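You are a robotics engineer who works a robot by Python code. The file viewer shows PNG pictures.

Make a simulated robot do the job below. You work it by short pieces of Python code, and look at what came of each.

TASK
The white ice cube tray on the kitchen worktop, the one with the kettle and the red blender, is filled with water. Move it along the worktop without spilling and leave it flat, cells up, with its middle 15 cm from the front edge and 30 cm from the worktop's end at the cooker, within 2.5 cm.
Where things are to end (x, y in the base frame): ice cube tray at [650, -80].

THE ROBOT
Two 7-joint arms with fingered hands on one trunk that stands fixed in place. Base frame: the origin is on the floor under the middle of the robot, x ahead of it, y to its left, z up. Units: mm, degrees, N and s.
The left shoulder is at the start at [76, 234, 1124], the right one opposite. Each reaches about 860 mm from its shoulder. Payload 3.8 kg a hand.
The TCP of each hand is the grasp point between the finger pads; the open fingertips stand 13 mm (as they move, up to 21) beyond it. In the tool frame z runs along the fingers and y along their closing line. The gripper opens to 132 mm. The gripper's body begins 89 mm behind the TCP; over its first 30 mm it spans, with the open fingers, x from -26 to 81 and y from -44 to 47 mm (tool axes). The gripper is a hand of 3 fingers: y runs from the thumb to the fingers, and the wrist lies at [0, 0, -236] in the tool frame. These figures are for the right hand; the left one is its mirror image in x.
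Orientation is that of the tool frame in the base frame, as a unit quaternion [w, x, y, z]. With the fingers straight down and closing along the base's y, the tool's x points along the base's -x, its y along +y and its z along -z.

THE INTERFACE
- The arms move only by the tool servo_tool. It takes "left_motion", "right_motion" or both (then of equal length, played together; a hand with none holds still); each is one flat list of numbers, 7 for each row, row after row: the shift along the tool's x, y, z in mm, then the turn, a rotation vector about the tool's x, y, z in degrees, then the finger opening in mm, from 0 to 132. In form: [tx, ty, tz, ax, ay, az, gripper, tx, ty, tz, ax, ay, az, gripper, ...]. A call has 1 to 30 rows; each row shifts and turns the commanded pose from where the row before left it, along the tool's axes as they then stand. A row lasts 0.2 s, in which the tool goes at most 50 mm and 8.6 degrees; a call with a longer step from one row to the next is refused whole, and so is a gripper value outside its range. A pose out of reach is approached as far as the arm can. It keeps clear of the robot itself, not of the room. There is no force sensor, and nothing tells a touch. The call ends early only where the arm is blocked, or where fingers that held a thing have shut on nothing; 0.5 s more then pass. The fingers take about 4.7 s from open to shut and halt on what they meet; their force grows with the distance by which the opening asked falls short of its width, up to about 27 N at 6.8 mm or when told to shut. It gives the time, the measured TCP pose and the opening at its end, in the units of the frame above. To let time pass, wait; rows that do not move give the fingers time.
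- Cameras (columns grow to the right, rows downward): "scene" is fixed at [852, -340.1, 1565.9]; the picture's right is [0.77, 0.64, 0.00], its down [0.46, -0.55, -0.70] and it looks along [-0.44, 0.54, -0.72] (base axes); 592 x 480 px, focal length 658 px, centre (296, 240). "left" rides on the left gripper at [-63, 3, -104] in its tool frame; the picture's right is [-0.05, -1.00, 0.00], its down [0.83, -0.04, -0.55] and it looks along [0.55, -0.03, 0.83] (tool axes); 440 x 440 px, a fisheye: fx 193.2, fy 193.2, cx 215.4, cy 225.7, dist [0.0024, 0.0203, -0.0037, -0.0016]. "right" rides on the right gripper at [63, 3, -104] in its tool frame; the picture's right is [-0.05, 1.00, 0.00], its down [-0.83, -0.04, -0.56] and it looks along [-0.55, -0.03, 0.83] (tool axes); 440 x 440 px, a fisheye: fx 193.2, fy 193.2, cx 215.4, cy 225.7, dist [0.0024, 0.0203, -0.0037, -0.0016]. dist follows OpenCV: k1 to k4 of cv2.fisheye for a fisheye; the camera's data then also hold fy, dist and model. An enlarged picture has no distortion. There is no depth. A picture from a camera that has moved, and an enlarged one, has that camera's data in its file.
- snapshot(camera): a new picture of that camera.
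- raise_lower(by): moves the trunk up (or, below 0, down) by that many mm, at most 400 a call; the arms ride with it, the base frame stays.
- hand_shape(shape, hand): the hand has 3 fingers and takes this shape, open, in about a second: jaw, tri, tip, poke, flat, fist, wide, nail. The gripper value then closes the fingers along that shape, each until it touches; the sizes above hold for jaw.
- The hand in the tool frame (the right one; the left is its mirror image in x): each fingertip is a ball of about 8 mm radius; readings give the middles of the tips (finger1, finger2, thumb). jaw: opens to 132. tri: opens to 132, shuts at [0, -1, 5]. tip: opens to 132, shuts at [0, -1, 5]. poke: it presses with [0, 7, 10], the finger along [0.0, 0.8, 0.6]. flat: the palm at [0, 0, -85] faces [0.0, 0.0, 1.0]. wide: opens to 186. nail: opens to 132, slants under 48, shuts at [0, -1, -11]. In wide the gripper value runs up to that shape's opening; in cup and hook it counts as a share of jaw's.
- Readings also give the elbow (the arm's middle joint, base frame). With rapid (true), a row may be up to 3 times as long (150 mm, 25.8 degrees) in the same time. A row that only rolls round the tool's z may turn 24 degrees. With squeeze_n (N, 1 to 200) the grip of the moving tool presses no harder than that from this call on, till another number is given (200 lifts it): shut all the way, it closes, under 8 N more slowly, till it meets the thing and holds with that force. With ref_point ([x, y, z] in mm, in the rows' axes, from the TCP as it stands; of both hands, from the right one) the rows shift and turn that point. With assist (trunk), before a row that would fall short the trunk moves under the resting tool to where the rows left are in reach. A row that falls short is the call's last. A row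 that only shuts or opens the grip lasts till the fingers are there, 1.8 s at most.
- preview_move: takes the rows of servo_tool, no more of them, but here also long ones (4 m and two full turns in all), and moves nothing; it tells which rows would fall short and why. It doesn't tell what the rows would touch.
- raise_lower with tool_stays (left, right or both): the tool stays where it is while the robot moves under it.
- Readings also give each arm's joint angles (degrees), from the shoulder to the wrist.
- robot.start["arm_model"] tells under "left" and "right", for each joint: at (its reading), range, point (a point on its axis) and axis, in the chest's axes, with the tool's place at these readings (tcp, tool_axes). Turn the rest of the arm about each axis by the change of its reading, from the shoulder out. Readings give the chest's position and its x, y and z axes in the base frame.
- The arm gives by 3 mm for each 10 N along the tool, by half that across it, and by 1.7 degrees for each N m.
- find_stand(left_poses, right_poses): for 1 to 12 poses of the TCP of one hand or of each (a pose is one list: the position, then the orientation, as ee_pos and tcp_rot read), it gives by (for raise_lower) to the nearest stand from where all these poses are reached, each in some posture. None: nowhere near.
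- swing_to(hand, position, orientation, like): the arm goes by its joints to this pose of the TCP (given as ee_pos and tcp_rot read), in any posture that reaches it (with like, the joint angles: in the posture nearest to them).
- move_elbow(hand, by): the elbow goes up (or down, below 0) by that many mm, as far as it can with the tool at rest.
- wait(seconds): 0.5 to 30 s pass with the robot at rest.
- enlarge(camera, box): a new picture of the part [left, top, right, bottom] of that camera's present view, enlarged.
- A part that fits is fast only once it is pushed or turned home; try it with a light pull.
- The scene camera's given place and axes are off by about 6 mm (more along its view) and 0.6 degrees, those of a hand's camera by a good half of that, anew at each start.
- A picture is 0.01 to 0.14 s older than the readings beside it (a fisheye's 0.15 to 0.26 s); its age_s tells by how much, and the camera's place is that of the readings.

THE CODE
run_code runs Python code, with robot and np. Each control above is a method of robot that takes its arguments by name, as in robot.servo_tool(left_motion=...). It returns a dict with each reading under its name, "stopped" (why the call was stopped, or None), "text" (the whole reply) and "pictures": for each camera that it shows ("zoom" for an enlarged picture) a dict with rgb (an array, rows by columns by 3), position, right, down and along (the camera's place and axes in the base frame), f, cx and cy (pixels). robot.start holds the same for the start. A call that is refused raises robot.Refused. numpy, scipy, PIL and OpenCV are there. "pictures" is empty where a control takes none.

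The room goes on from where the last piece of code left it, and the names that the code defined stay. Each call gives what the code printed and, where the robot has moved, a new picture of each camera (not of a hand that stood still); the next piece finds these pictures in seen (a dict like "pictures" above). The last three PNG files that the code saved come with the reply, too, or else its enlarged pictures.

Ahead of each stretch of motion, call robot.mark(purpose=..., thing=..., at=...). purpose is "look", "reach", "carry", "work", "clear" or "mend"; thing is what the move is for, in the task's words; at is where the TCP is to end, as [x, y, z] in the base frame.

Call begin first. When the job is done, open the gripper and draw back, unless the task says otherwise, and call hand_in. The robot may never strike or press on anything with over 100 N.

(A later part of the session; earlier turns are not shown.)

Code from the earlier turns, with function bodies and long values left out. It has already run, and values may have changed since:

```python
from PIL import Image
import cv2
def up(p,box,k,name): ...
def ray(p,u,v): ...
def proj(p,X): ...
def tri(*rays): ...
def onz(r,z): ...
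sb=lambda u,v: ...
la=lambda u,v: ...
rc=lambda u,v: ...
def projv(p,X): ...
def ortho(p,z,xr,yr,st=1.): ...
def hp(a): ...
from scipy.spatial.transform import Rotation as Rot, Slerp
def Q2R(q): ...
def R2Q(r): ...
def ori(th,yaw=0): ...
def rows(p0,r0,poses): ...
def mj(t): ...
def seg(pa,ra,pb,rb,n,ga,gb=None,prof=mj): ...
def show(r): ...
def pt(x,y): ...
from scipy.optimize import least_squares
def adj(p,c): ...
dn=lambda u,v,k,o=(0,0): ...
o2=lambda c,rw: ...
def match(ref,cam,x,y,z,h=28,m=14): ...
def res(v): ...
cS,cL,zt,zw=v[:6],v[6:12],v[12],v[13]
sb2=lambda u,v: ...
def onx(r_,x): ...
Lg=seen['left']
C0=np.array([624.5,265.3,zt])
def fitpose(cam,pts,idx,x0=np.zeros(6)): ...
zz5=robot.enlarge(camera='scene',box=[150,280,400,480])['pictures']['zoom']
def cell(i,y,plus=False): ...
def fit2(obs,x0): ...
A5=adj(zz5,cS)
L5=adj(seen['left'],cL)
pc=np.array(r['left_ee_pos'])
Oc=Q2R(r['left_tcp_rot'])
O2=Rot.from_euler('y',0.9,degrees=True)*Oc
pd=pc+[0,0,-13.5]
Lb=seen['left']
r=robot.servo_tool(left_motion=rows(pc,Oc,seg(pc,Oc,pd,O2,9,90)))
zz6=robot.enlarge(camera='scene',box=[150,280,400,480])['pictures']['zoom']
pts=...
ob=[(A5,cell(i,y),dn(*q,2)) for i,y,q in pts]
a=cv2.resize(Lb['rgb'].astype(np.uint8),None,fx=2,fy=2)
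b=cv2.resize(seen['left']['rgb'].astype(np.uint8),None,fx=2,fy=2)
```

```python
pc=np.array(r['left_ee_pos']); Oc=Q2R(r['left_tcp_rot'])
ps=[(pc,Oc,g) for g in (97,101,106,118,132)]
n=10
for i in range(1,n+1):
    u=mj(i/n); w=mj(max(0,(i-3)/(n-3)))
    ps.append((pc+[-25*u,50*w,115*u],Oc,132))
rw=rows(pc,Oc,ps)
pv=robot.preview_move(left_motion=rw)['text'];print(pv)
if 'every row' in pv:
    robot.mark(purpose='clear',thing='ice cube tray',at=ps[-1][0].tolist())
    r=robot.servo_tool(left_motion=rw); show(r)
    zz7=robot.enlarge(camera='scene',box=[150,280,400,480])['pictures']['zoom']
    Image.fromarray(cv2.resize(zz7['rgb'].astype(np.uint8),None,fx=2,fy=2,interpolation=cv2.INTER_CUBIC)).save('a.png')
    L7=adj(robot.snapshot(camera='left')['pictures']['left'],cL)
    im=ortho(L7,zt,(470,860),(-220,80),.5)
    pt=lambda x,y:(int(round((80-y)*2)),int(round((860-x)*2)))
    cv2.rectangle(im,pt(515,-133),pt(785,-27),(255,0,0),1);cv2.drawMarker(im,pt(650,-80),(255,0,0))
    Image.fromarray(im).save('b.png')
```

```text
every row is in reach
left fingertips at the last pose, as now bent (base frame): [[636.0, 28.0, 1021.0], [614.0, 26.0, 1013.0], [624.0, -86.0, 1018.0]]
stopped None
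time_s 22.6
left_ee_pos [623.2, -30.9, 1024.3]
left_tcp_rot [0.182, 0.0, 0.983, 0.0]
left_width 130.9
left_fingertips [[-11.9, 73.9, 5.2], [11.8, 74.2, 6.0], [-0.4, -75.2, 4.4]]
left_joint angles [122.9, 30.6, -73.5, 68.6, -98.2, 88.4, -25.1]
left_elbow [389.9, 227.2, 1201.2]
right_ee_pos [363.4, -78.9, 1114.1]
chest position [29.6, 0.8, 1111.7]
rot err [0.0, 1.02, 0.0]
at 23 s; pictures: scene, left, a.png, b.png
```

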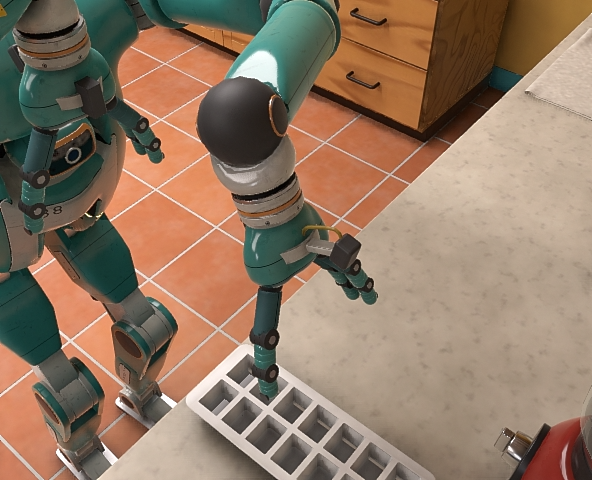

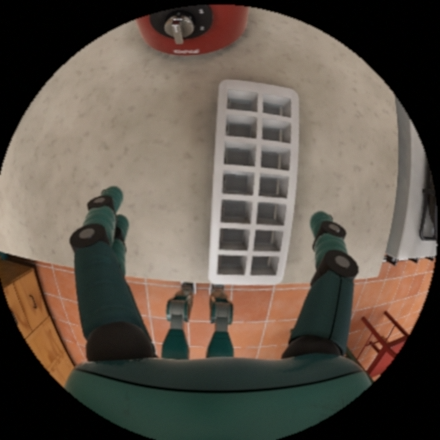

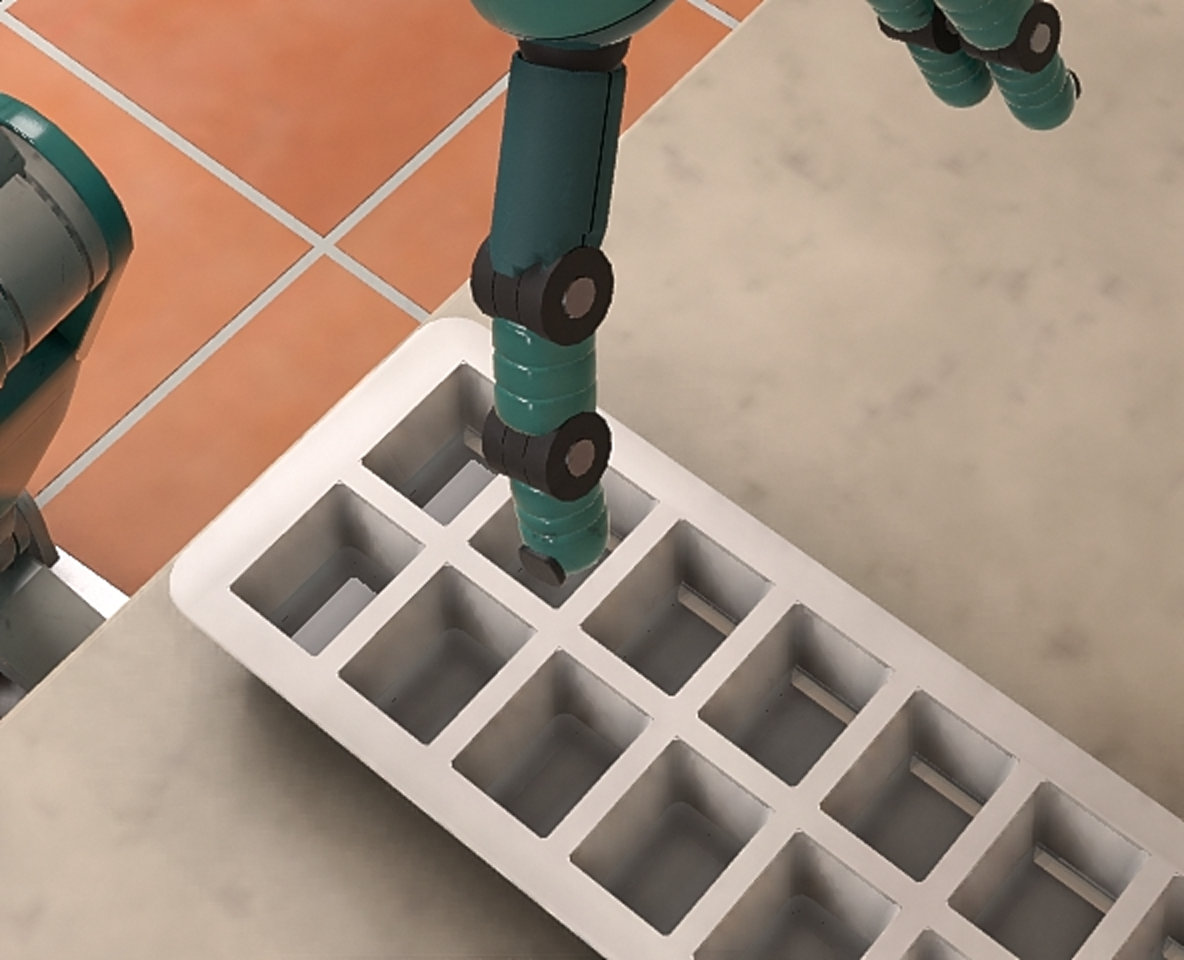

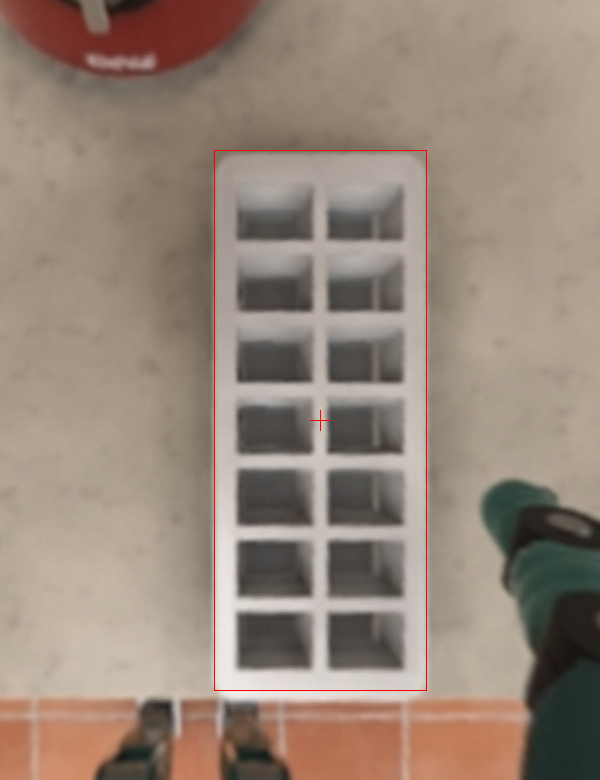

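Request:
hand_in()

```text
Handed in.
```

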